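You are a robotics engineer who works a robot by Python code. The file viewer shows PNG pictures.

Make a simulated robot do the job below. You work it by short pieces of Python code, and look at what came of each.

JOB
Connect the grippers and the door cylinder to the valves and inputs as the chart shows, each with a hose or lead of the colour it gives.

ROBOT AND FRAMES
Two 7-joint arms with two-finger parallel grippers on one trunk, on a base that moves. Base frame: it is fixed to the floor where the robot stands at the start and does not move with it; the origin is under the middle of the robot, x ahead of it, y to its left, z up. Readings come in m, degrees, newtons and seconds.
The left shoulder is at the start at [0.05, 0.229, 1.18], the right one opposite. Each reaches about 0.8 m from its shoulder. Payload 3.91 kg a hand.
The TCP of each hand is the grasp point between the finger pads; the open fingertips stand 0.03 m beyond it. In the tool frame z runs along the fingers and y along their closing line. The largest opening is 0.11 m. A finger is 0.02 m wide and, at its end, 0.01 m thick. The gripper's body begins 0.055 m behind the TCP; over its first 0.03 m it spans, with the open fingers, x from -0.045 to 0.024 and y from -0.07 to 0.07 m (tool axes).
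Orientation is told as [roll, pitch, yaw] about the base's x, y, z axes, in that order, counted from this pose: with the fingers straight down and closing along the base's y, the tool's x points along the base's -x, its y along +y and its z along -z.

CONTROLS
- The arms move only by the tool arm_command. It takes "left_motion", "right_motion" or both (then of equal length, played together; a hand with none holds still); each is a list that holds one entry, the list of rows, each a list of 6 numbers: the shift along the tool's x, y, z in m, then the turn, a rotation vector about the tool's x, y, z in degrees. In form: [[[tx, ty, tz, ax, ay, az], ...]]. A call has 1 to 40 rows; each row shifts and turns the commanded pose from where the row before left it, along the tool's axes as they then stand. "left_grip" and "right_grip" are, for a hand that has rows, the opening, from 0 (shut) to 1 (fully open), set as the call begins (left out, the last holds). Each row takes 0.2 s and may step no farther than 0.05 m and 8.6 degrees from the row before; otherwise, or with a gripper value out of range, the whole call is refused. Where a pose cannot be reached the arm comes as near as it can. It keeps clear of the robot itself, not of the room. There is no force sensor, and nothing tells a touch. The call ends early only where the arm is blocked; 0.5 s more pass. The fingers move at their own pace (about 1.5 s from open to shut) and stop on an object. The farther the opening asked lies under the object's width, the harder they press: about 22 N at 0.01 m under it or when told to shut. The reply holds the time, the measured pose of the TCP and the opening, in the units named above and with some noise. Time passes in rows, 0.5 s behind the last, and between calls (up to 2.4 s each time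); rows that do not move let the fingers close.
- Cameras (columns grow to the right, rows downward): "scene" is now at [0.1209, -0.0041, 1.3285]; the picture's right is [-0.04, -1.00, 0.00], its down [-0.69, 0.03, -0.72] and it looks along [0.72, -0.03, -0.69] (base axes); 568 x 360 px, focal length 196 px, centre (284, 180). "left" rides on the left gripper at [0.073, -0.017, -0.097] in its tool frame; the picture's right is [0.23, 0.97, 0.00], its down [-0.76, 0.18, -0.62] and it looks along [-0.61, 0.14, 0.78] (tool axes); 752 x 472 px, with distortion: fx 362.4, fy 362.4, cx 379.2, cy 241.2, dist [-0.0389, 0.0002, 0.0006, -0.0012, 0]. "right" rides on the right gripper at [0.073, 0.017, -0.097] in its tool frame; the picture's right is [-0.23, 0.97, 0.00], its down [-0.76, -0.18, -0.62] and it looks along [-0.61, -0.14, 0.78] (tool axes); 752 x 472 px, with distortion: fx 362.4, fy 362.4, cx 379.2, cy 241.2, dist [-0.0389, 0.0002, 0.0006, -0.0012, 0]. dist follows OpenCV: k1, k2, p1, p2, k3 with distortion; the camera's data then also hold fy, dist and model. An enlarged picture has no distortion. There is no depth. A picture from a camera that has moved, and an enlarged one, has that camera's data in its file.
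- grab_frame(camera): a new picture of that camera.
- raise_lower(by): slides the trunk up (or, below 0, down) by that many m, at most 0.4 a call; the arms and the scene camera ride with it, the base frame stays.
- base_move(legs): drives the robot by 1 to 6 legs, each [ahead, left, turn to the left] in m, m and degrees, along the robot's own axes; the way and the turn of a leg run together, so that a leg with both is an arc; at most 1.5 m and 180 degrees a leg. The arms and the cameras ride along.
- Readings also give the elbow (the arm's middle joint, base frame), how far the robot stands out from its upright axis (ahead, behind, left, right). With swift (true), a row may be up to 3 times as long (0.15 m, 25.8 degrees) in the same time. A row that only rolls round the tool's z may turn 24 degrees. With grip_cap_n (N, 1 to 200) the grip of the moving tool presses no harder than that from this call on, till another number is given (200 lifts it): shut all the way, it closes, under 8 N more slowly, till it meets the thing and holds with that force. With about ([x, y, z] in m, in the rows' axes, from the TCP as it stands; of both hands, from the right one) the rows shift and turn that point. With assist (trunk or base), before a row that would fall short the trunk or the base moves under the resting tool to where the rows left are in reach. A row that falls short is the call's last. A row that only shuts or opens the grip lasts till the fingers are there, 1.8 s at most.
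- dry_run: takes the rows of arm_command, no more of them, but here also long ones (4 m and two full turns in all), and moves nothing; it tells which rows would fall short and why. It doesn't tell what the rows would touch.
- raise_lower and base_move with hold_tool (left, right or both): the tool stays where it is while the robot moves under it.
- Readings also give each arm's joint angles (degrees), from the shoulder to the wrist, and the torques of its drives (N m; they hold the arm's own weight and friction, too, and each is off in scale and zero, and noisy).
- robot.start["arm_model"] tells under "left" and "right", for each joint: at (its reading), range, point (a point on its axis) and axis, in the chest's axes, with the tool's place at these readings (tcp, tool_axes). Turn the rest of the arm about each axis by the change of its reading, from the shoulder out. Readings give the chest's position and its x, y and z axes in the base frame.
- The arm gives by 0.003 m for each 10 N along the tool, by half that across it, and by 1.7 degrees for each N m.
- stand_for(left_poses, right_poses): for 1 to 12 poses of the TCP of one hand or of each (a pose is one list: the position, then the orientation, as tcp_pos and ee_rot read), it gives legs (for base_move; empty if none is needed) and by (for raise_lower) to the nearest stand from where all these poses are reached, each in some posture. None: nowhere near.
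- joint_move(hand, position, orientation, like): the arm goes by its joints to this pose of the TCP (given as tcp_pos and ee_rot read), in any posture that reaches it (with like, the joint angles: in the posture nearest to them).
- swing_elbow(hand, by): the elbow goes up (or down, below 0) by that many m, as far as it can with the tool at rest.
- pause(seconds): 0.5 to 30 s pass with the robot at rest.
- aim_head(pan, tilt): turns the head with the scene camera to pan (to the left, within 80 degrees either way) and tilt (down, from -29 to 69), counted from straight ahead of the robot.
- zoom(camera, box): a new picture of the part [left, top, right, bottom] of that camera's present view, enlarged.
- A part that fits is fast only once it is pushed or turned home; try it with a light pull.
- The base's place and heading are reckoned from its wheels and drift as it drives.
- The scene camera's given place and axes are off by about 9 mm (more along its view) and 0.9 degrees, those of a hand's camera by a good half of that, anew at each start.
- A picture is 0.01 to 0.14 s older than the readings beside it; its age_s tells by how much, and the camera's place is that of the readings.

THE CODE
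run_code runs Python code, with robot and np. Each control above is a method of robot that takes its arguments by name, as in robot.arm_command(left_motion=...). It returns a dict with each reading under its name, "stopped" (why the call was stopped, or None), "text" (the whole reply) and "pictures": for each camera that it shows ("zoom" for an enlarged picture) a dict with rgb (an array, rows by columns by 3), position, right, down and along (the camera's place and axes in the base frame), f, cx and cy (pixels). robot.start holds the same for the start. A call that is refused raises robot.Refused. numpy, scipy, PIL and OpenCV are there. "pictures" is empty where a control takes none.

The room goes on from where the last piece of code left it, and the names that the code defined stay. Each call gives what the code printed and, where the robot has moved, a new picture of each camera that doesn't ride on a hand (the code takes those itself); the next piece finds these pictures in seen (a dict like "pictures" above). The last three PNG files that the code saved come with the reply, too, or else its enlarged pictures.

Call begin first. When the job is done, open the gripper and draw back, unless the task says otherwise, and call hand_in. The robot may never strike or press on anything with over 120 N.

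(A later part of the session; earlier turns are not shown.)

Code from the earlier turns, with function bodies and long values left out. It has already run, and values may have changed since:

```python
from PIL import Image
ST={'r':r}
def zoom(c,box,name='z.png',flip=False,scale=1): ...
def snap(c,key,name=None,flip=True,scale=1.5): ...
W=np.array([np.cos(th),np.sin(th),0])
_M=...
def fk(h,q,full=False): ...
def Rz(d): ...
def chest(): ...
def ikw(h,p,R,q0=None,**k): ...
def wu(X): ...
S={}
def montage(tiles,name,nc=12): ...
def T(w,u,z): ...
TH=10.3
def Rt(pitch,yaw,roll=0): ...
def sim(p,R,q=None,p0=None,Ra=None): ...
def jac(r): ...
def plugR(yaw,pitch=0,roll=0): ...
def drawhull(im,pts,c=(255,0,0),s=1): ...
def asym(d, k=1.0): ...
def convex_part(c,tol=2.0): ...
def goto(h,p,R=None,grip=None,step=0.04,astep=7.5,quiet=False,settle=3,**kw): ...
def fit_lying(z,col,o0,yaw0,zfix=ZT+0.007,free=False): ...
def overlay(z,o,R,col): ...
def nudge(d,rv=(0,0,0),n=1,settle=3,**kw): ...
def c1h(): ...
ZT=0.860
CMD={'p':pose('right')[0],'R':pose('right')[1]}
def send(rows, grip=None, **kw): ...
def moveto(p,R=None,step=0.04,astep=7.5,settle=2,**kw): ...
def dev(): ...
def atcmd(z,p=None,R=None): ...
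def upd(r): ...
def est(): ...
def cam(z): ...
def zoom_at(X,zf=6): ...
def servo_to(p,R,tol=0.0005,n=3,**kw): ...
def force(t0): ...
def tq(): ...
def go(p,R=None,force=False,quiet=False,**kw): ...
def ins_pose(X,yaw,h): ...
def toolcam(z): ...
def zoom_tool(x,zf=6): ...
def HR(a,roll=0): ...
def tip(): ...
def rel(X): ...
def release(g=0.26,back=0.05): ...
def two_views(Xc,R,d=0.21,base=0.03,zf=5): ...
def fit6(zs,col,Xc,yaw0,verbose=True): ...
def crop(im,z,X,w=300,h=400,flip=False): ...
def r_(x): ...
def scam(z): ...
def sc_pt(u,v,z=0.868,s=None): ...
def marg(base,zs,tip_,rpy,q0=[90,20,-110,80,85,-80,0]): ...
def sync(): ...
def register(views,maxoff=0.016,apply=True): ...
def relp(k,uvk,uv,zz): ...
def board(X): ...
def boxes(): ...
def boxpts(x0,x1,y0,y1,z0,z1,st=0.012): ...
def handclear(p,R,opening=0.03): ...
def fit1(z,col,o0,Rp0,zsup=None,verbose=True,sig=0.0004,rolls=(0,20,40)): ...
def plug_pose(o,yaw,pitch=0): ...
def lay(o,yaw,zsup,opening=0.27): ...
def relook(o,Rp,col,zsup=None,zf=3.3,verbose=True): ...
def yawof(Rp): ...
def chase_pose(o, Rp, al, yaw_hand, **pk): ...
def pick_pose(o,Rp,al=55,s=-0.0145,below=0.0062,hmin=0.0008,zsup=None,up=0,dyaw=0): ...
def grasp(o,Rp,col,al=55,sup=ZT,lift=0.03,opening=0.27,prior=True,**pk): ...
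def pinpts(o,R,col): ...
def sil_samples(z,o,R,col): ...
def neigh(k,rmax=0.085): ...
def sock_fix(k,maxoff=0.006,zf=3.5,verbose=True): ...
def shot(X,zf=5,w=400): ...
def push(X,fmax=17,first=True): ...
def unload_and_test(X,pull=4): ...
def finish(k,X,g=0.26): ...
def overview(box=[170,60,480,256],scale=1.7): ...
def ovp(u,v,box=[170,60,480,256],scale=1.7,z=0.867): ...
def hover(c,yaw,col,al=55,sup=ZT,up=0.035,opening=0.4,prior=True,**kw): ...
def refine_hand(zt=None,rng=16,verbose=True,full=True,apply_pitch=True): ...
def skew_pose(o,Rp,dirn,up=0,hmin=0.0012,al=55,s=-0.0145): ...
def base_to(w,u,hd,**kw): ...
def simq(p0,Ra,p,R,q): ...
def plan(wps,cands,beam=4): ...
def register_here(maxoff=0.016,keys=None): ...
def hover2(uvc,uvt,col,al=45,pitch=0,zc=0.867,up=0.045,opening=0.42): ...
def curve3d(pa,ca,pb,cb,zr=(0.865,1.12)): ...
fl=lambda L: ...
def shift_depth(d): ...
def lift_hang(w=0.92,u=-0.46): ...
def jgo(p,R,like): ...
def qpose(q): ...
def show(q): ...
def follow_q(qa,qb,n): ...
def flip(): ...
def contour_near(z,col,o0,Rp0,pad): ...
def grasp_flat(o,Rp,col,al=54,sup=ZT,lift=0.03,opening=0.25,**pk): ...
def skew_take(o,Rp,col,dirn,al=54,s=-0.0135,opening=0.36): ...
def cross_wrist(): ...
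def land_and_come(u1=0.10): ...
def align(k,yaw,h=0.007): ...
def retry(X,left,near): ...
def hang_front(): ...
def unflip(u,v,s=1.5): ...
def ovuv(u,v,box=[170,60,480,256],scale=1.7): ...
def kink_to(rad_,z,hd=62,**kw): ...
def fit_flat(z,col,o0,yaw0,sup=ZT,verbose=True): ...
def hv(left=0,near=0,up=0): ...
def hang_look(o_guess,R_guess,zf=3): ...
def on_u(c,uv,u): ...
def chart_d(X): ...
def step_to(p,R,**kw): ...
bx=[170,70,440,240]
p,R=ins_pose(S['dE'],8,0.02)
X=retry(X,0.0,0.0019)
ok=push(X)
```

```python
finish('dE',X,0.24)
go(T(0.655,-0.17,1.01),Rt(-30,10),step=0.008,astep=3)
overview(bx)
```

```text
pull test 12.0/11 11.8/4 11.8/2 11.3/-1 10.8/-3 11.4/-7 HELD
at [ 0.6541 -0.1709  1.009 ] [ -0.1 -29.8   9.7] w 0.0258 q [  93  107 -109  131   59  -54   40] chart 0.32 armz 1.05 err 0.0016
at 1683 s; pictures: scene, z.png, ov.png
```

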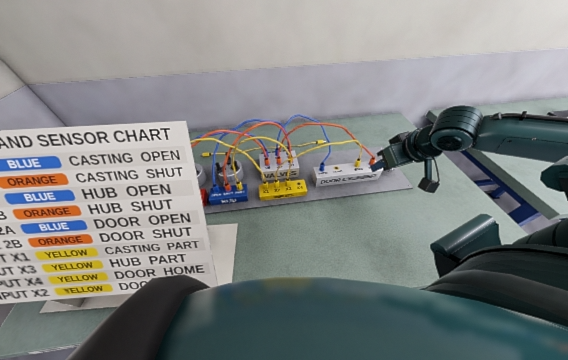

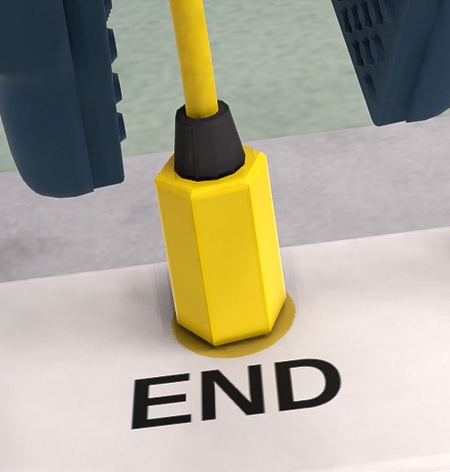

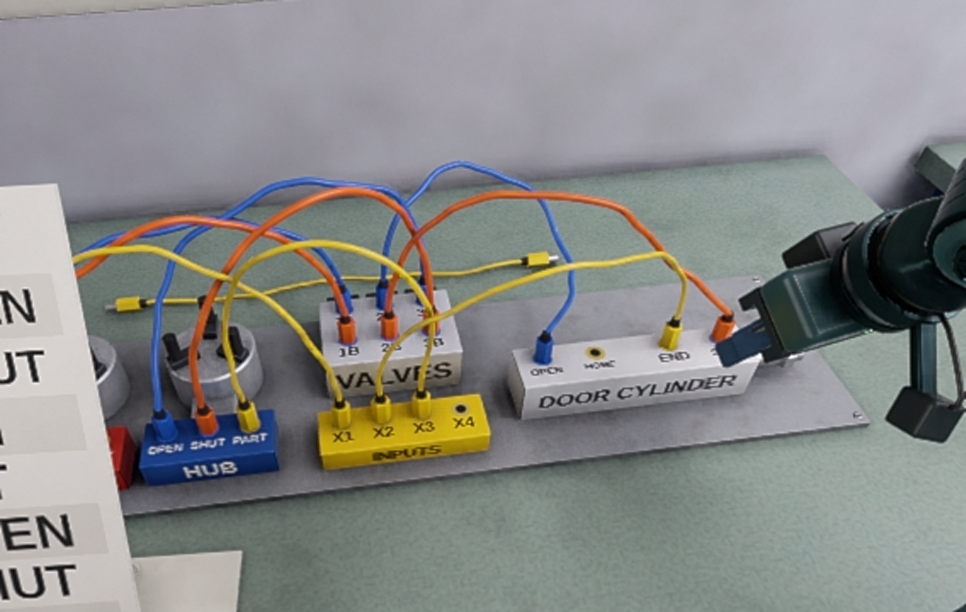

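```python
print(wu(ovp(540,260,box=bx)),wu(ovp(560,258,box=bx)),wu(ovp(500,265,box=bx,z=0.862)),wu(ovp(470,273,box=bx,z=0.862)),wu(ovp(127,304,box=bx)))
print(ST['r']['chest position'],_M['right']['lo'],_M['right']['hi'])
P_,RR,pts,_=fk('right',ST['r']['right_joint angles'],True);o_,C=chest()
print([wu(C@x+o_).round(3) for x in pts],np.linalg.norm(pts[3]-pts[1]),np.linalg.norm(pts[5]-pts[3]),np.linalg.norm(P_-pts[5]))
```

```text
[ 0.9529 -0.1002  0.867 ] [ 0.9523 -0.1242  0.867 ] [ 0.9585 -0.0541  0.862 ] [ 0.9503 -0.0164  0.862 ] [0.9599 0.3705 0.867 ]
[0.172, 0.1828, 1.2499] [ -66.  -23. -147.    2. -164. -115. -172.] [170. 147. 147. 144. 164. 115. 172.]
[array([0.296, 0.005, 1.25 ]), array([ 0.314, -0.057,  1.25 ]), array([ 0.313, -0.15 ,  1.248]), array([ 0.33 , -0.367,  1.24 ]), array([ 0.412, -0.32 ,  1.216]), array([ 0.561, -0.187,  1.174]), array([ 0.588, -0.182,  1.126])] 0.310616274842099 0.3006828834120556 0.19000003570104027
at 1683 s; pictures: none, as the robot has not moved
```

```python
go(T(0.63,-0.19,1.16),Rt(-30,15),step=0.02)
base_to(0.228,-0.03,15.8)
r=upd(robot.raise_lower(by=-0.08));sync();print(r['chest position'],wu(CMD['p']))
for pt in (-25,-32,-40):
  for yw in (35,45,55,65):
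    R=Rt(pt,yw);p=T(0.957,-0.055,0.8615)-R@np.array([0.01,0,0.03])
    q,e,m=ikw('right',p,R,[90,90,-110,60,60,-40,30]);hc=handclear(p,R,0.03)
    _,_,pts,_=fk('right',q,True);o_,C=chest()
    print(pt,yw,q.round(),round(e,4),round(m),hc['body'][0],'elbow',wu(C@pts[3]+o_).round(2),'wrist',wu(C@pts[5]+o_).round(2))
```

```text
at [ 0.6298 -0.1929  1.1581] [  0.2 -29.8  14.9] w 0.0258 q [103 114 -83 132  89 -80  20] chart 0.32 armz 1.19 err 0.0034
base [ 0.2286 -0.0342  0.    ] 16.0 None
[0.2328, 0.0109, 1.17] [ 0.6584 -0.3734  1.0779]
-25 35 [ 75.  26. -79.  49.  76. -59.   4.] 0.0 47 (51, 'valves') elbow [ 0.64 -0.27  1.1 ] wrist [ 0.89 -0.1   1.07]
-25 45 [ 75.  25. -78.  45.  81. -60. -11.] 0.0 43 (56, 'valves') elbow [ 0.64 -0.27  1.1 ] wrist [ 0.9  -0.11  1.07]
-25 55 [ 75.  24. -75.  40.  86. -62. -27.] 0.0 38 (60, 'valves') elbow [ 0.64 -0.26  1.1 ] wrist [ 0.91 -0.12  1.07]
-25 65 [ 75.  20. -72.  31.  89. -66. -44.] 0.0 29 (66, 'plate') elbow [ 0.64 -0.24  1.1 ] wrist [ 0.92 -0.13  1.07]
-32 35 [ 73.  31. -80.  58.  72. -51.  10.] 0.0 54 (48, 'door') elbow [ 0.64 -0.3   1.09] wrist [ 0.87 -0.12  1.05]
-32 45 [ 73.  31. -78.  54.  81. -52.  -8.] 0.0 52 (52, 'plate') elbow [ 0.64 -0.3   1.09] wrist [ 0.88 -0.13  1.05]
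-32 55 [ 72.  29. -74.  48.  88. -55. -26.] 0.0 46 (52, 'plate') elbow [ 0.64 -0.29  1.09] wrist [ 0.9  -0.14  1.05]
-32 65 [ 72.  26. -70.  40.  92. -60. -44.] 0.0 38 (52, 'plate') elbow [ 0.64 -0.28  1.09] wrist [ 0.91 -0.15  1.05]
-40 35 [ 71.  36. -82.  66.  67. -42.  16.] 0.0 59 (31, 'door') elbow [ 0.63 -0.33  1.09] wrist [ 0.85 -0.13  1.04]
-40 45 [ 70.  36. -79.  62.  80. -42.  -6.] 0.0 59 (32, 'plate') elbow [ 0.63 -0.33  1.09] wrist [ 0.86 -0.15  1.04]
-40 55 [ 68.  34. -73.  55.  91. -46. -28.] 0.0 53 (32, 'plate') elbow [ 0.63 -0.32  1.08] wrist [ 0.88 -0.16  1.04]
-40 65 [ 67.  31. -66.  46.  96. -54. -47.] 0.0 44 (32, 'plate') elbow [ 0.63 -0.3   1.07] wrist [ 0.9  -0.18  1.04]
at 1690 s; pictures: scene
```

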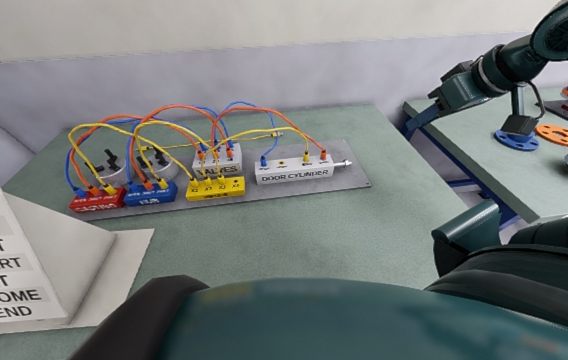

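```python
c=sc_pt(277,133.5,0.867);print(wu(c))
c=T(0.953,-0.10,0.867)
def back_pose(c,up=0,pt=-34,yw=57):
    R=Rt(pt,yw);hd=Rz(yw+TH)@np.array([1.,0,0]);C1=np.r_[(c-0.002*hd)[:2],ZT+0.0012]
    return C1-R@np.array([0.01,0,0.03])+[0,0,up],R
p,R=back_pose(c);print(handclear(p,R,0.04),sim(p,R))
go(T(0.86,-0.31,1.02),Rt(-34,50),step=0.02,grip=0.38)
p,R=back_pose(c,0.04);go(p,R,step=0.012)
snap('right','v4')
```

```text
[ 0.9621 -0.0994  0.867 ]
{'body': [(47, 'plate'), (54, 'table'), (72, 'door')], 'fingers': [(1, 'table'), (27, 'plate'), (107, 'valves')]} {'q': array([ 73.,  38., -81.,  54.,  98., -51., -33.]), 'err': np.float64(0.0), 'margin': 14, 'chart': np.float64(0.449), 'armz': np.float64(0.931)}
at [ 0.8602 -0.3091  1.0186] [  0.2 -34.1  50. ] w 0.0417 q [ 94  77 -94  85 107 -60 -30] chart 0.45 armz 1.06 err 0.0017
at [ 0.9465 -0.1096  0.9339] [ -0.3 -34.2  57. ] w 0.0417 q [ 83  40 -94  57 107 -50 -31] chart 0.45 armz 0.97 err 0.0025
at 1698 s; pictures: scene, v4.png
```

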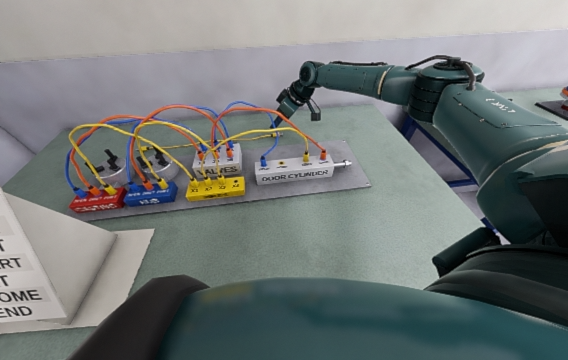

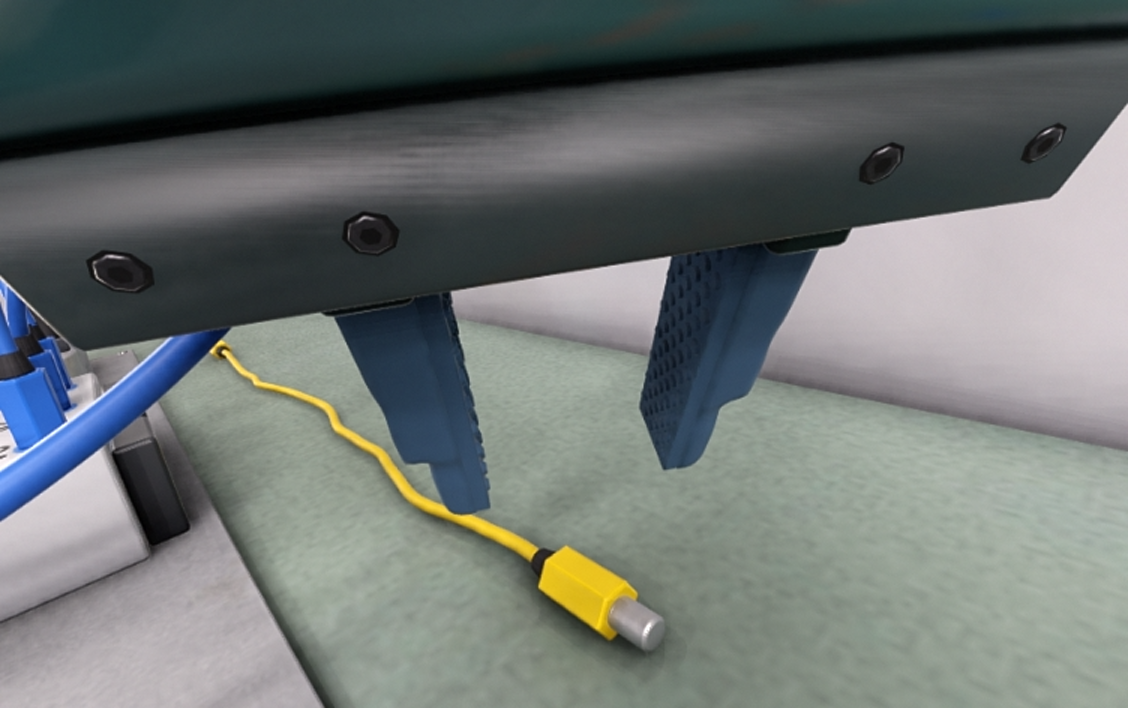

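```python
Rp=plugR(-91+TH);o=c+0.012*Rp[:,0]
z=zoom_at(c,3);o,Rp=fit1(z,'yellow',o,Rp,ZT);c=o-0.012*Rp[:,0]
im0=overlay(z,o,Rp,'yellow')[::-1,::-1]
p,R=back_pose(c,0.008,yw=60);servo_to(p,R,n=2,step=0.008);t0=tq()
z=zoom_at(c,3);o,Rp=fit1(z,'yellow',o,Rp,ZT);c=o-0.012*Rp[:,0]
montage([im0[:,100:650],overlay(z,o,Rp,'yellow')[::-1,::-1][:,100:650]],'m.png')
```

```text
centre [ 0.9548 -0.0966  0.8674] yaw(table) -94.0 pitch(down+) -3.5 roll 1.2 low 0.8597 res 0.32
centre [ 0.9569 -0.0952  0.8654] yaw(table) -92.1 pitch(down+) -0.6 roll 2.0 low 0.8582 res 0.63
at 1700 s; pictures: scene, m.png
```

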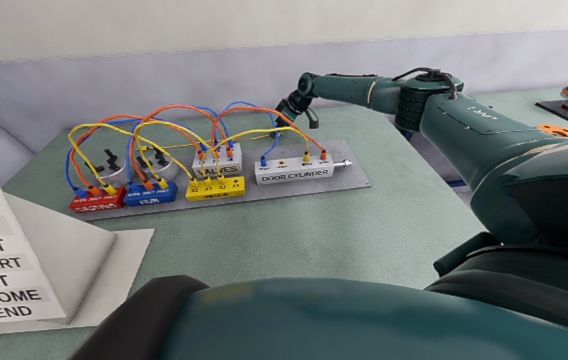

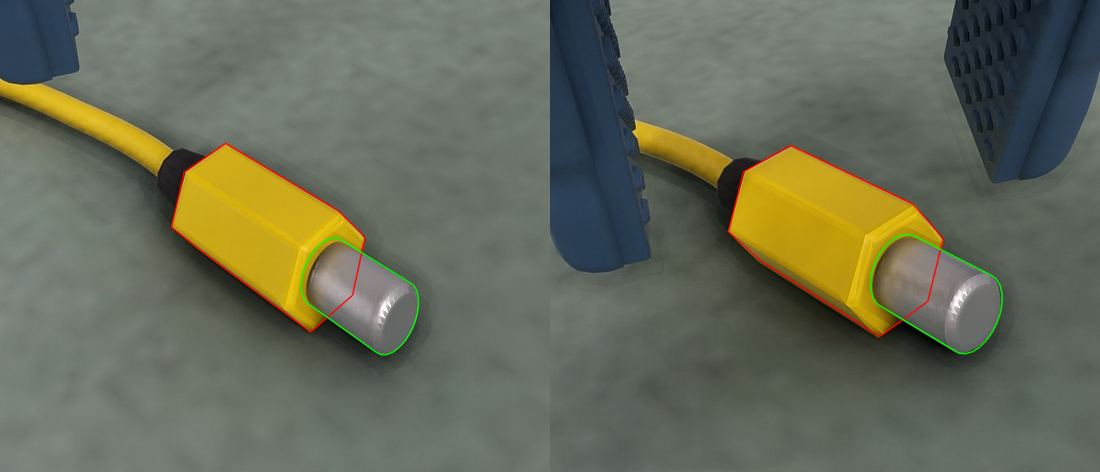

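```python
p,R=back_pose(c,-0.0005,yw=62);servo_to(p,R,n=2,step=0.004);print(wu(force(t0)).round(1))
send([[0]*6],grip=0,grip_cap_n=6);send([[0]*6]*3,grip=0,grip_cap_n=200);r=send([[0]*6]*3);print('width',r['right_gripper_width'])
r=go(CMD['p']+[0,0,0.025],step=0.008)
snap('right','v4')
```

```text
[-0.  -0.1  0.2]
width 0.0148
at [ 0.9531 -0.1039  0.9143] [ -0.2 -34.2  62.2] w 0.0148 q [ 80  36 -91  49 111 -52 -42] chart 0.45 armz 0.95 err 0.0013
at 1708 s; pictures: scene, v4.png
```

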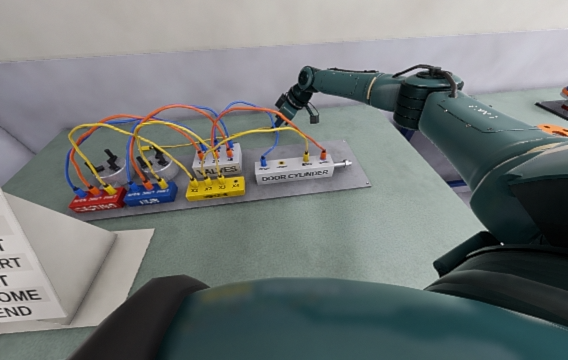

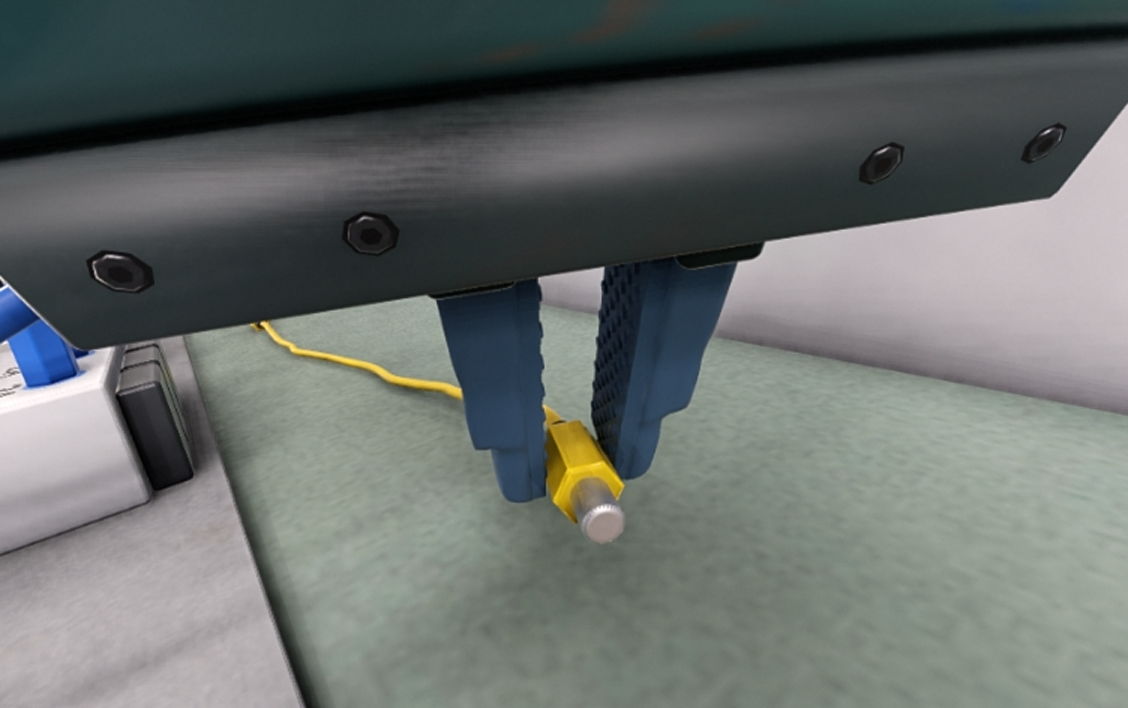

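```python
t0=tq()
go(T(0.945,-0.25,0.94),Rt(-34,55),step=0.012,astep=3)
go(T(0.925,-0.43,0.98),Rt(-36,45),step=0.012,astep=3)
zoom('scene',[150,70,420,240],'ov.png',scale=1.7)
```

```text
at [ 0.9436 -0.2501  0.9397] [ -0.1 -34.3  55. ] w 0.0148 q [ 82  54 -92  57 115 -55 -46] chart 0.45 armz 0.98 err 0.0014
at [ 0.925  -0.4278  0.9789] [  0.1 -36.   45. ] w 0.0148 q [ 83  68 -87  48 120 -63 -57] chart 0.45 armz 1.02 err 0.0024
at 1714 s; pictures: scene, ov.png
```

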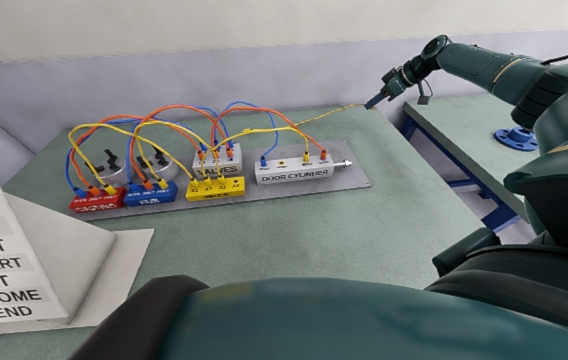

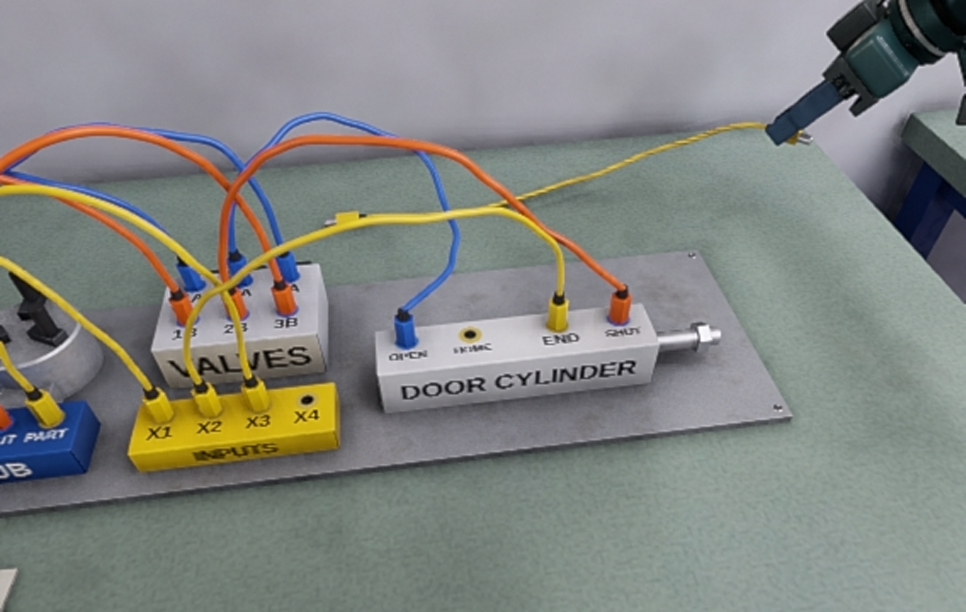

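```python
r=upd(robot.raise_lower(by=float(1.262-ST['r']['chest position'][2])));sync();print(wu(CMD['p']))
print(sim(T(0.91,-0.46,1.25),Rt(-45,35)),sim(T(0.88,-0.47,1.37),Rt(-52,25)))
go(T(0.91,-0.46,1.25),Rt(-45,35),step=0.01,astep=3)
go(T(0.895,-0.47,1.33),Rt(-50,28),step=0.005,astep=2)
```

```text
[ 0.9247 -0.4284  1.0693]
{'q': array([ 99.,  74., -74.,  54., 106., -76., -39.]), 'err': np.float64(0.0), 'margin': 39, 'chart': np.float64(0.467), 'armz': np.float64(1.142)} {'q': array([111.,  75., -67.,  60.,  94., -82., -23.]), 'err': np.float64(0.0), 'margin': 33, 'chart': np.float64(0.467), 'armz': np.float64(1.143)}
at [ 0.9083 -0.4607  1.2505] [ -0.3 -45.   35. ] w 0.0148 q [103  74 -81  55 108 -74 -39] chart 0.47 armz 1.21 err 0.0019
at [ 0.8938 -0.4716  1.3296] [ -0.2 -50.   28.1] w 0.0148 q [111  75 -76  58 100 -78 -29] chart 0.47 armz 1.21 err 0.0020
at 1726 s; pictures: scene
```

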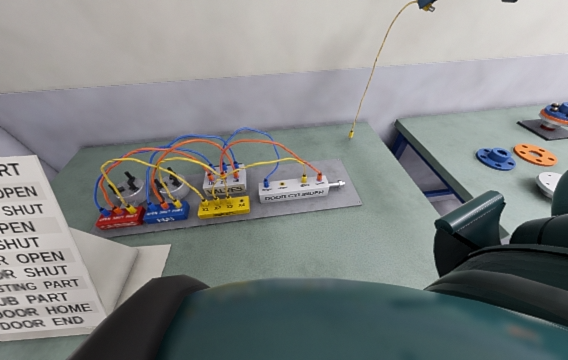

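```python
go(T(0.875,-0.47,1.375),Rt(-52,25),step=0.004,astep=2)
upd(robot.pause(seconds=2))
base_to(-0.04,-0.04,15.8)
upd(robot.pause(seconds=3));print(wu(CMD['p']))
```

```text
at [ 0.8741 -0.4703  1.3768] [  0.2 -51.8  25.1] w 0.0148 q [118  76 -77  60  97 -81 -22] chart 0.47 armz 1.21 err 0.0020
base [-0.0309 -0.0332  0.    ] 16.0 None
[ 0.6129 -0.4753  1.3754]
at 1740 s; pictures: scene
```

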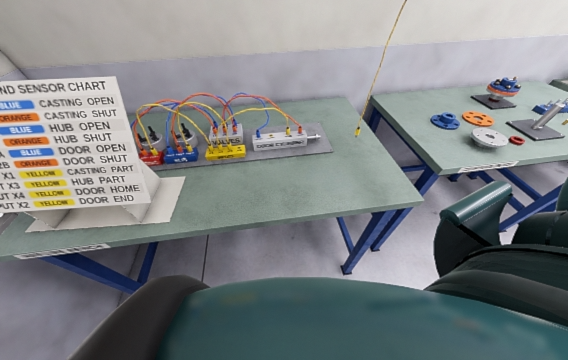

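```python
print(sim(T(0.53,-0.38,1.365),Rt(-52,35)),sim(T(0.52,-0.11,1.355),Rt(-48,55)))
go(T(0.53,-0.38,1.365),Rt(-52,35),step=0.006,astep=2)
go(T(0.52,-0.11,1.355),Rt(-48,55),step=0.007,astep=2)
upd(robot.pause(seconds=4))
snap('right','v4',scale=1)
```

```text
{'q': array([114.,  87., -72.,  92., 103., -81., -10.]), 'err': np.float64(0.0), 'margin': 34, 'chart': np.float64(0.593), 'armz': np.float64(1.35)} {'q': array([108.,  59., -72., 100., 101., -74.,   7.]), 'err': np.float64(0.0), 'margin': 35, 'chart': np.float64(0.343), 'armz': np.float64(1.298)}
at [ 0.5295 -0.378   1.3646] [ -0.2 -51.8  35.4] w 0.0148 q [115  87 -73  92 103 -81 -10] chart 0.59 armz 1.38 err 0.0021
at [ 0.5177 -0.1101  1.3527] [ -0.3 -48.3  55.2] w 0.0148 q [113  60 -78 101 103 -71   7] chart 0.34 armz 1.34 err 0.0032
at 1761 s; pictures: scene, v4.png
```

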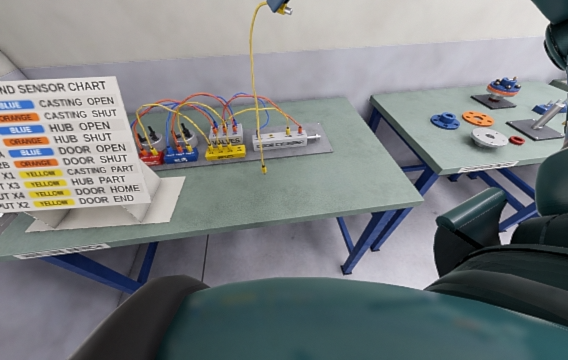

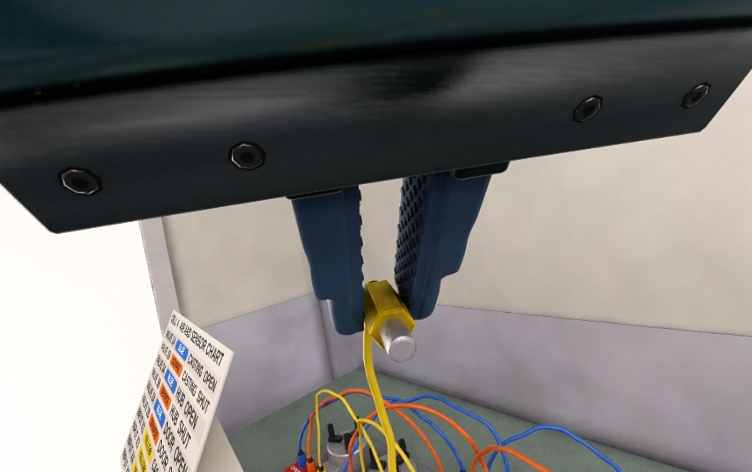

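```python
print([wu(sc_pt(264,169,z_)) for z_ in (0.89,0.91,0.93)])
go(T(0.52,-0.11,1.315),Rt(-48,55),step=0.005,astep=2,quiet=True)
go(T(0.525,-0.20,1.275),Rt(-46,60),step=0.007,astep=2,quiet=True)
go(T(0.535,-0.33,1.18),Rt(-42,68),step=0.008,astep=2)
zoom('scene',[190,90,400,225],'m.png',scale=1.3)
print(sim(T(0.545,-0.44,1.03),Rt(-38,75)),sim(T(0.55,-0.475,0.90),Rt(-34,80)))
```

```text
[array([ 0.5929, -0.0383,  0.89  ]), array([ 0.5726, -0.0382,  0.91  ]), array([ 0.5522, -0.0381,  0.93  ])]
at [ 0.5346 -0.3296  1.1793] [ -0.5 -41.8  68. ] w 0.0148 q [ 92  87 -81  90 121 -72 -50] chart 0.54 armz 1.21 err 0.0009
{'q': array([ 72.,  82., -85.,  63., 132., -73., -88.]), 'err': np.float64(0.0), 'margin': 32, 'chart': np.float64(0.559), 'armz': np.float64(1.065)} {'q': array([  54.,   63.,  -76.,   31.,  133.,  -77., -112.]), 'err': np.float64(0.0), 'margin': 29, 'chart': np.float64(0.555), 'armz': np.float64(0.94)}
at 1772 s; pictures: scene, m.png
```

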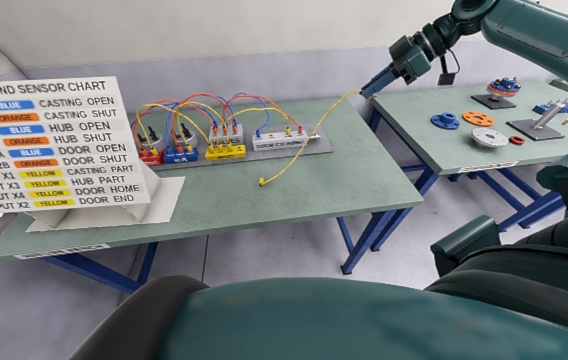

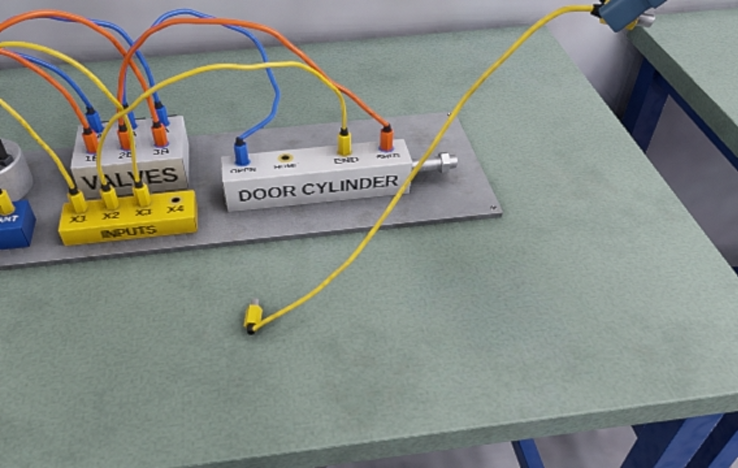

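```python
print(wu(sc_pt(424,200,0.86)),wu(sc_pt(347,97,0.86)))
print(sim(T(0.53,-0.52,1.05),Rt(-38,75)))
go(T(0.54,-0.44,1.08),Rt(-39,73),step=0.008,astep=2,quiet=True)
go(T(0.53,-0.52,1.05),Rt(-38,75),step=0.006,astep=2)
zoom('scene',[220,100,430,235],'m.png',scale=1.5)
```

```text
[ 0.3873 -0.5376  0.86  ] [ 1.1193 -0.5638  0.86  ]
{'q': array([ 73.,  81., -83.,  46., 133., -86., -99.]), 'err': np.float64(0.0), 'margin': 29, 'chart': np.float64(0.568), 'armz': np.float64(1.085)}
at [ 0.5287 -0.5185  1.0497] [ -0.3 -37.9  74.6] w 0.0148 q [ 75  82 -86  48 134 -84 -98] chart 0.59 armz 1.08 err 0.0020
at 1780 s; pictures: scene, m.png
```

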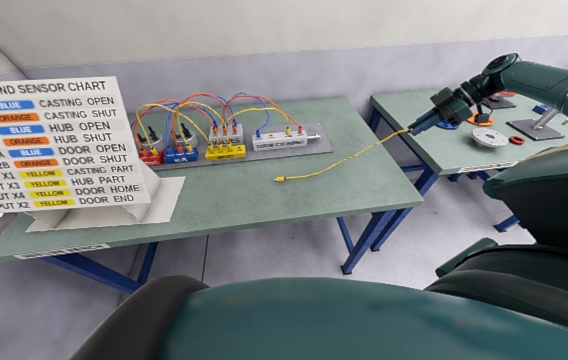

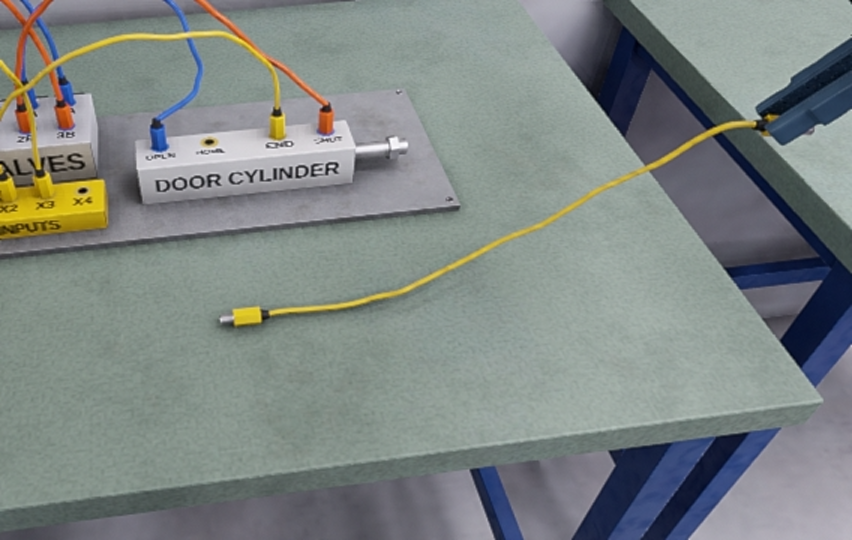

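```python
go(T(0.525,-0.36,1.23),Rt(-43,68),step=0.008,astep=2,quiet=True)
go(T(0.52,-0.20,1.345),Rt(-47,62),step=0.006,astep=2,quiet=True)
go(T(0.525,-0.09,1.355),Rt(-48,62),step=0.005,astep=2,quiet=True)
go(T(0.53,0.02,1.35),Rt(-48,62),step=0.005,astep=2)
upd(robot.pause(seconds=3))
```

```text
at [0.5298 0.0233 1.3465] [ -0.3 -47.8  61.5] w 0.0148 q [107  39 -75  90  96 -68  10] chart 0.22 armz 1.29 err 0.0049
at 1809 s; pictures: scene
```

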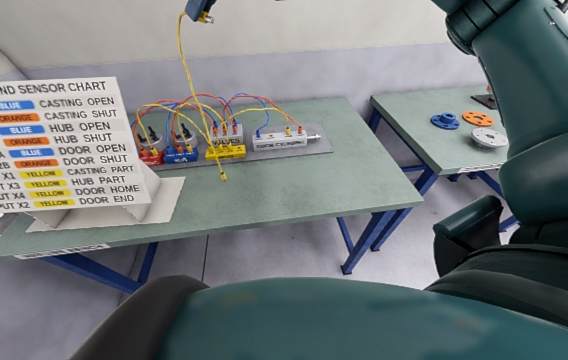

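```python
print([wu(sc_pt(223,176,z_)) for z_ in (0.89,0.91)])
go(T(0.53,0.01,1.318),Rt(-48,62),step=0.005,astep=2,quiet=True)
go(T(0.53,-0.09,1.285),Rt(-46,64),step=0.007,astep=2,quiet=True)
go(T(0.54,-0.23,1.19),Rt(-42,68),step=0.008,astep=2,quiet=True)
go(T(0.545,-0.34,1.08),Rt(-39,75),step=0.008,astep=2,quiet=True)
go(T(0.55,-0.41,1.0),Rt(-36,80),step=0.006,astep=2)
zoom('scene',[190,100,430,235],'m.png',scale=1.5)
```

```text
[array([0.585, 0.106, 0.89 ]), array([0.565 , 0.1003, 0.91  ])]
at [ 0.5286 -0.0859  1.2821] [ -0.6 -45.8  63.8] w 0.0148 q [ 99  59 -74 101 102 -67  -2] chart 0.30 armz 1.26 err 0.0052
at [ 0.5492 -0.4061  0.9992] [ -0.3 -35.6  79.7] w 0.0149 q [ 68  78 -83  65 129 -70 -89] chart 0.59 armz 1.04 err 0.0041
at 1828 s; pictures: scene, m.png
```

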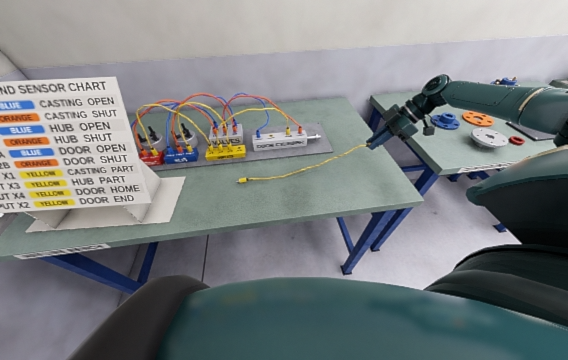

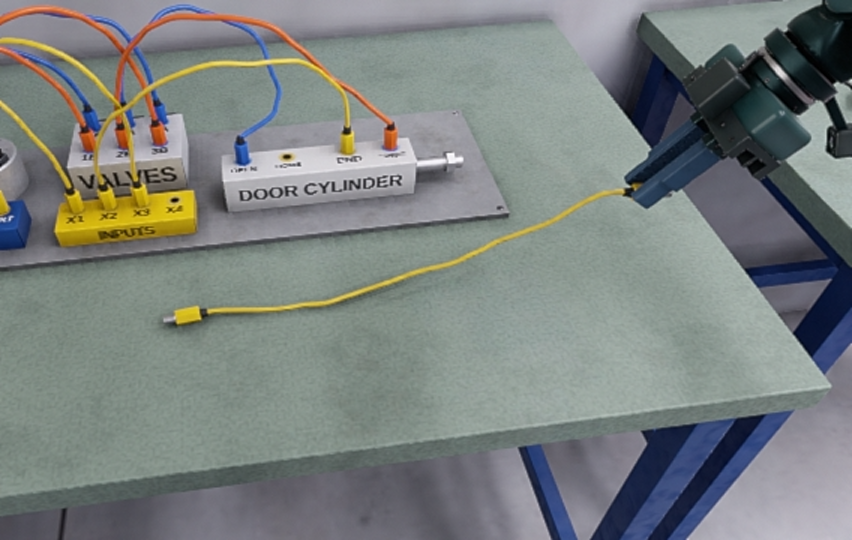

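```python
p,R=back_pose(T(0.55,-0.432,0.867),0.012,yw=85);print(sim(p,R));go(p,R,step=0.008,astep=2)
servo_to(p+[0,0,-0.007],R,n=1,step=0.004);t0=tq()
for i in range(5):
    moveto(CMD['p']+[0,0,-0.001]);F=force(t0);pe,Re=est();zz=(pe+Re@[0.01,0,0.03])[2]
    if F[2]>1.5 or zz<ZT+0.0008: break
print(zz,wu(F).round(1))
send([[0]*6],grip=0.3);send([[0]*6]*3)
go(CMD['p']+[0,0,0.10],step=0.012)
zoom('scene',[190,100,430,235],'m.png',scale=1.5)
```

```text
{'q': array([  54.,   65.,  -75.,   39.,  130.,  -75., -109.]), 'err': np.float64(0.0), 'margin': 33, 'chart': np.float64(0.593), 'armz': np.float64(0.943)}
at [ 0.5465 -0.441   0.9039] [ -0.4 -33.7  84.8] w 0.0149 q [  59   67  -87   42  137  -72 -110] chart 0.59 armz 0.94 err 0.0030
0.8605991910662645 [ 0.3 -0.6  1.3]
at [ 0.5493 -0.4419  0.9926] [  0.2 -34.3  85.2] w 0.0327 q [  68   74  -83   52  129  -79 -100] chart 0.59 armz 1.03 err 0.0033
at 1840 s; pictures: scene, m.png
```

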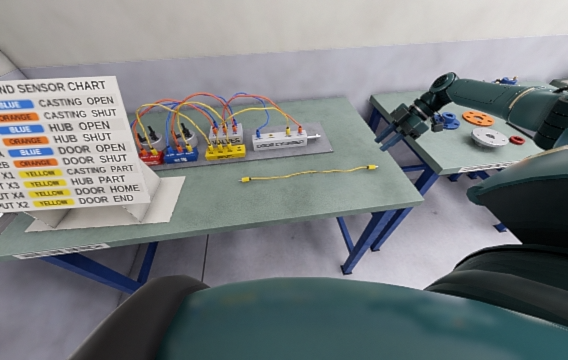

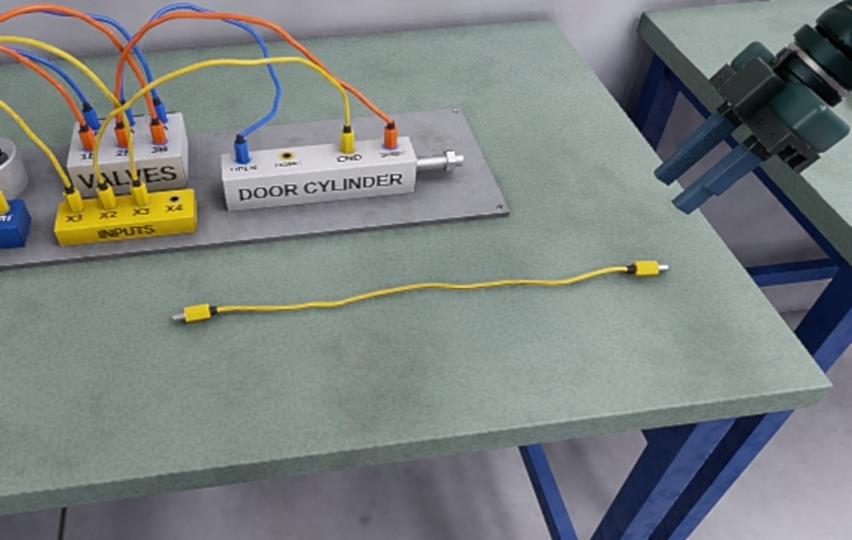

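```python
go(T(0.42,-0.30,1.06),Rt(-10,30),step=0.025,astep=6)
go(T(0.37,-0.25,1.06),Rt(5,-55),step=0.025,astep=7)
base_to(0.195,0.15,15.8)
overview(bx)
```

```text
at [ 0.4183 -0.2978  1.0587] [ -0.6 -10.4  29.6] w 0.0327 q [ 72  90 -75 125  84 -78  22] chart 0.47 armz 1.12 err 0.0030
at [ 0.3692 -0.2463  1.0575] [  0.2   4.5 -55.4] w 0.0327 q [ 76  82 -78 129  91 -87 118] chart 0.43 armz 1.12 err 0.0045
base [0.1979 0.1463 0.    ] 15.7 None
at 1848 s; pictures: scene, ov.png
```

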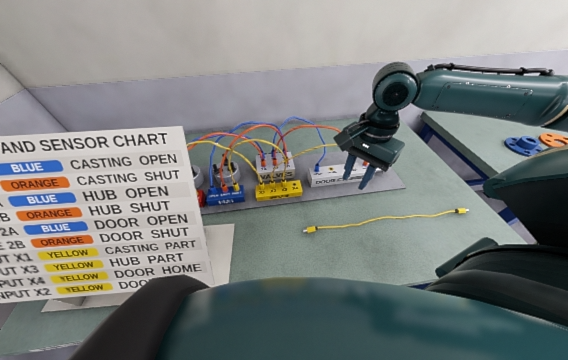

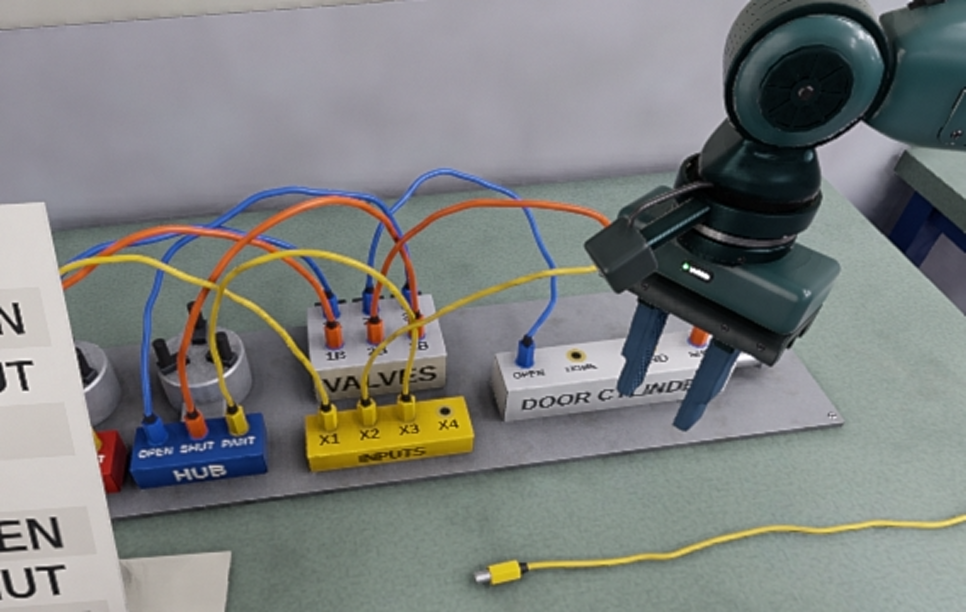

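```python
print(wu(ovp(446,411,box=bx,z=S['X4'][2])-S['X4']),wu(ovp(576,355,box=bx,z=S['dH'][2])-S['dH']))
c=ovp(505,572,box=bx);tp=ovp(474,578,box=bx);yw=np.degrees(np.arctan2(*(wu(tp)-wu(c))[[1,0]]));print(wu(c),yw)
Rp=plugR(yw+TH);o=c+0.012*Rp[:,0]
p,R=pick_pose(o,Rp,52);print(handclear(p,R),sim(p,R))
go(T(0.57,-0.03,0.99),Rt(25,-80),step=0.02,astep=5)
p,R=pick_pose(o,Rp,49,up=0.035);go(p,R,step=0.015,astep=4,grip=0.36)
z=zoom_at(o-0.010*Rp[:,0],3)
o,Rp=fit1(z,'yellow',o,Rp,ZT);o,Rp=fit_flat(z,'yellow',o,yawof(Rp))
Image.fromarray(overlay(z,o,Rp,'yellow')).save('z.png')
```

```text
[0.0038 0.0013 0.    ] [0.0041 0.0016 0.    ]
[0.5721 0.028  0.867 ] 91.55415537293428
{'body': [(33, 'table'), (36, 'plate'), (75, 'door')], 'fingers': [(1, 'table'), (58, 'plate'), (91, 'inputs')]} {'q': array([ 36.,  76., -82., 110., 135., -26.,  84.]), 'err': np.float64(0.0), 'margin': 16, 'chart': np.float64(0.22), 'armz': np.float64(0.902)}
at [ 0.5704 -0.0294  0.9907] [  0.1  25.3 -79.9] w 0.0327 q [ 63  86 -84 129  94 -56 132] chart 0.22 armz 1.04 err 0.0010
at [0.5736 0.0096 0.924 ] [ -0.1  49.4 -88.4] w 0.0399 q [ 47  80 -89 117 124 -27  99] chart 0.22 armz 0.94 err 0.0015
centre [0.5725 0.0273 0.8665] yaw(table) 92.8 pitch(down+) -0.0 roll -0.5 low 0.8595 res 0.31
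flat centre [0.5725 0.027  0.867 ] yaw 92.8 res 0.36 n 103
at 1853 s; pictures: scene, z.png
```

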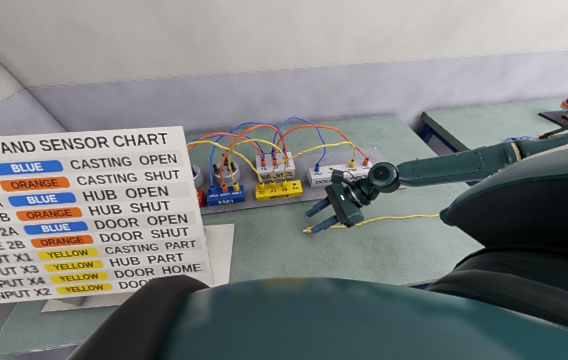

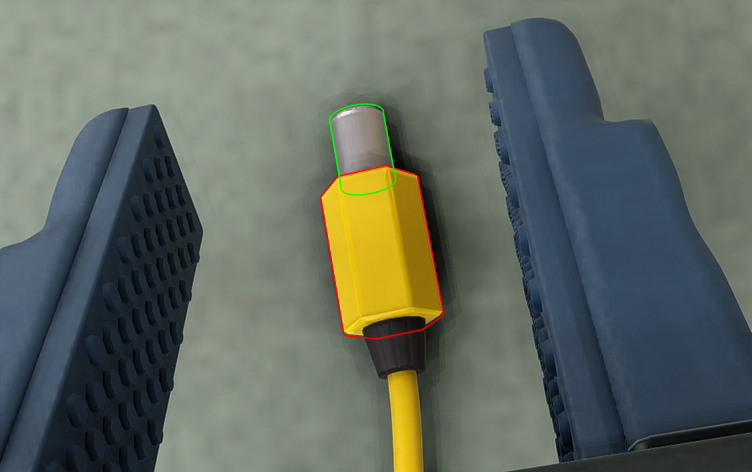

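```python
grasp_flat(o,Rp,'yellow',al=52)
go(T(0.60,0.03,0.96),Rt(15,-55),step=0.01,astep=4)
p,R=ins_pose(S['X4'],0,0.028);print(sim(p-0.05*W,R));go(p-0.05*W,R,step=0.008,astep=4)
go(p,R,step=0.006)
im=refine_hand(apply_pitch=False)
snap('right','v4');overview([190,70,480,253])
```

```text
flat centre [0.5726 0.0285 0.867 ] yaw 92.6 res 1.01 n 172
in tool [-3.3 -0.3 29.1] [0.616 0.01  0.788] F [ 0.5  1.3 -1.8] C1h 1.1
width 0.0146
in-hand shift along -0.70 lateral -0.18 mm, pitch -1 roll 0 score 7.9 [ 3.7 -0.2 38. ] lean 38.0
at [0.5989 0.0318 0.9596] [  0.1  15.4 -55. ] w 0.0146 q [ 71  63 -91 118  86 -69 124] chart 0.15 armz 1.01 err 0.0021
{'q': array([ 67.,  55., -99., 130.,  24., -83., 101.]), 'err': np.float64(0.0), 'margin': 14, 'chart': np.float64(0.132), 'armz': np.float64(0.999)}
at [0.6512 0.0447 0.965 ] [  0.1 -38.1  -0.4] w 0.0146 q [  77   53 -109  130   26  -82  107] chart 0.14 armz 1.00 err 0.0031
at [0.7026 0.0471 0.9641] [  0.2 -38.1  -0.5] w 0.0146 q [  79   52 -108  121   30  -75  101] chart 0.14 armz 1.00 err 0.0041
in-hand shift along 0.18 lateral 0.15 mm, pitch 0 roll 0 score 9.7 [ 3.8 -0.  38.2] lean 38.0
at 1869 s; pictures: scene, m.png, v4.png, ov.png
```

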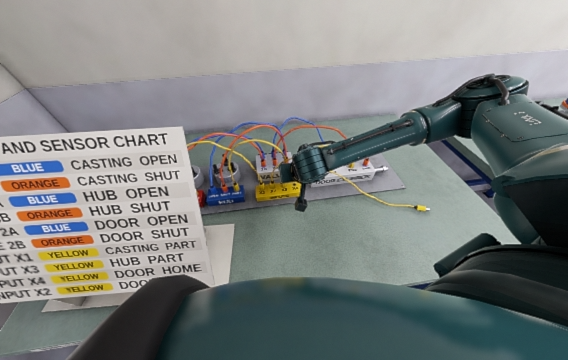

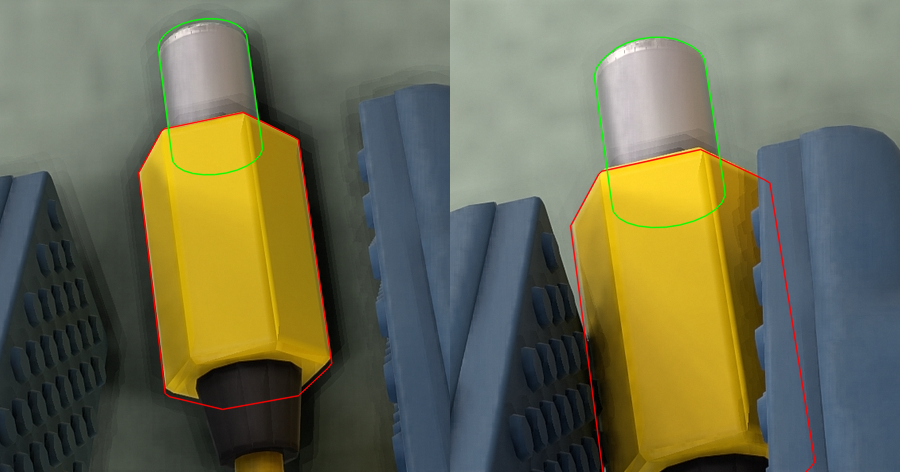

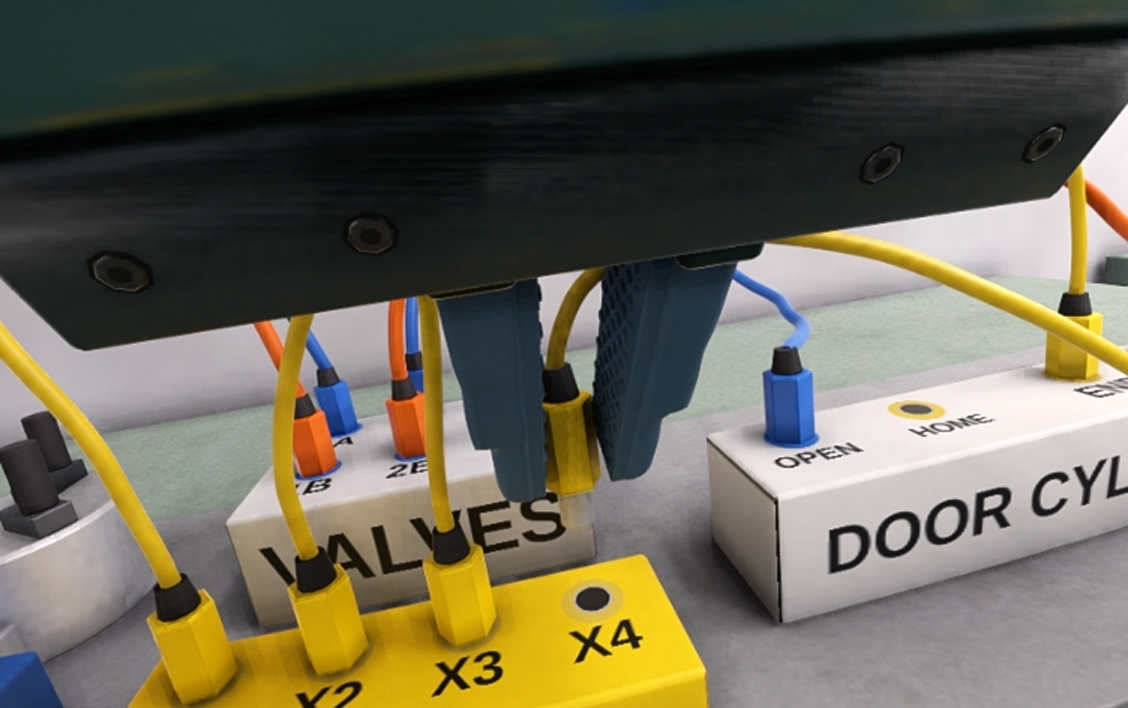

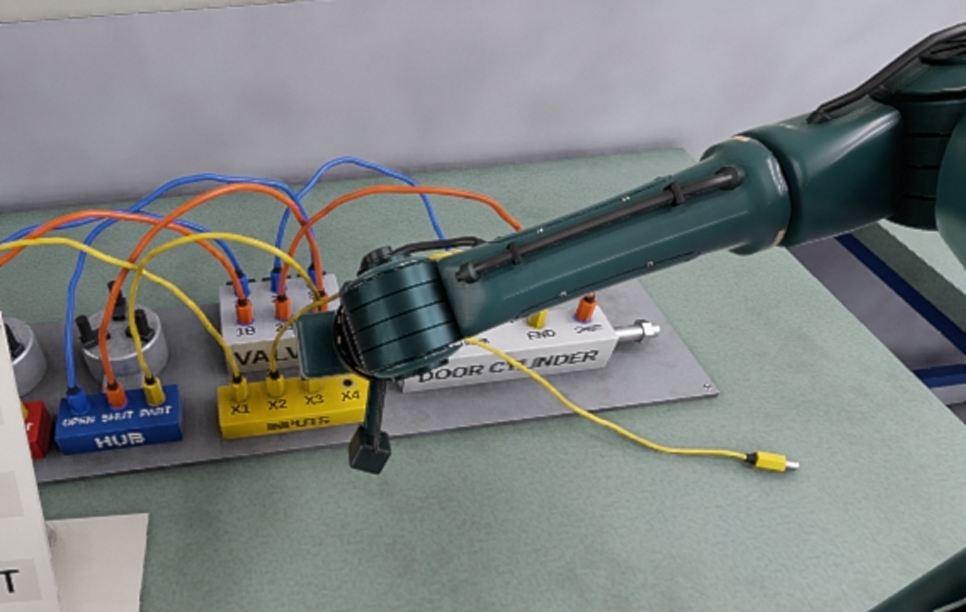

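```python
X=align('X4',0,h=0.009);X=X-0.001*W;moveto(CMD['p']-0.001*W);ok=push(X);print(ok)
```

```text
{'body': [(60, 'X3'), (61, 'X2'), (64, 'dO')], 'fingers': [(2, 'inputs'), (5, 'X3'), (27, 'plate')]}
seen ['X4'] shift [ 3.5  2.  -0. ] res 0.0 tip-socket [-3.9 -2.3 17. ]
shift [2.2 1.8 0. ] tip-socket [0.5 0.1 8.3]
depth/force 0.3/1 2.4/2 3.9/4 5.4/5 5.9/6 5.9/8 6.7/11 8.3/11 11.0/10 11.2/12 12.1/17 12.7/20 F [-2.2 -1.7 19.8] rel [  2.5  -2.1 -12.7] w 0.0146
True
at 1883 s; pictures: scene, m.png
```

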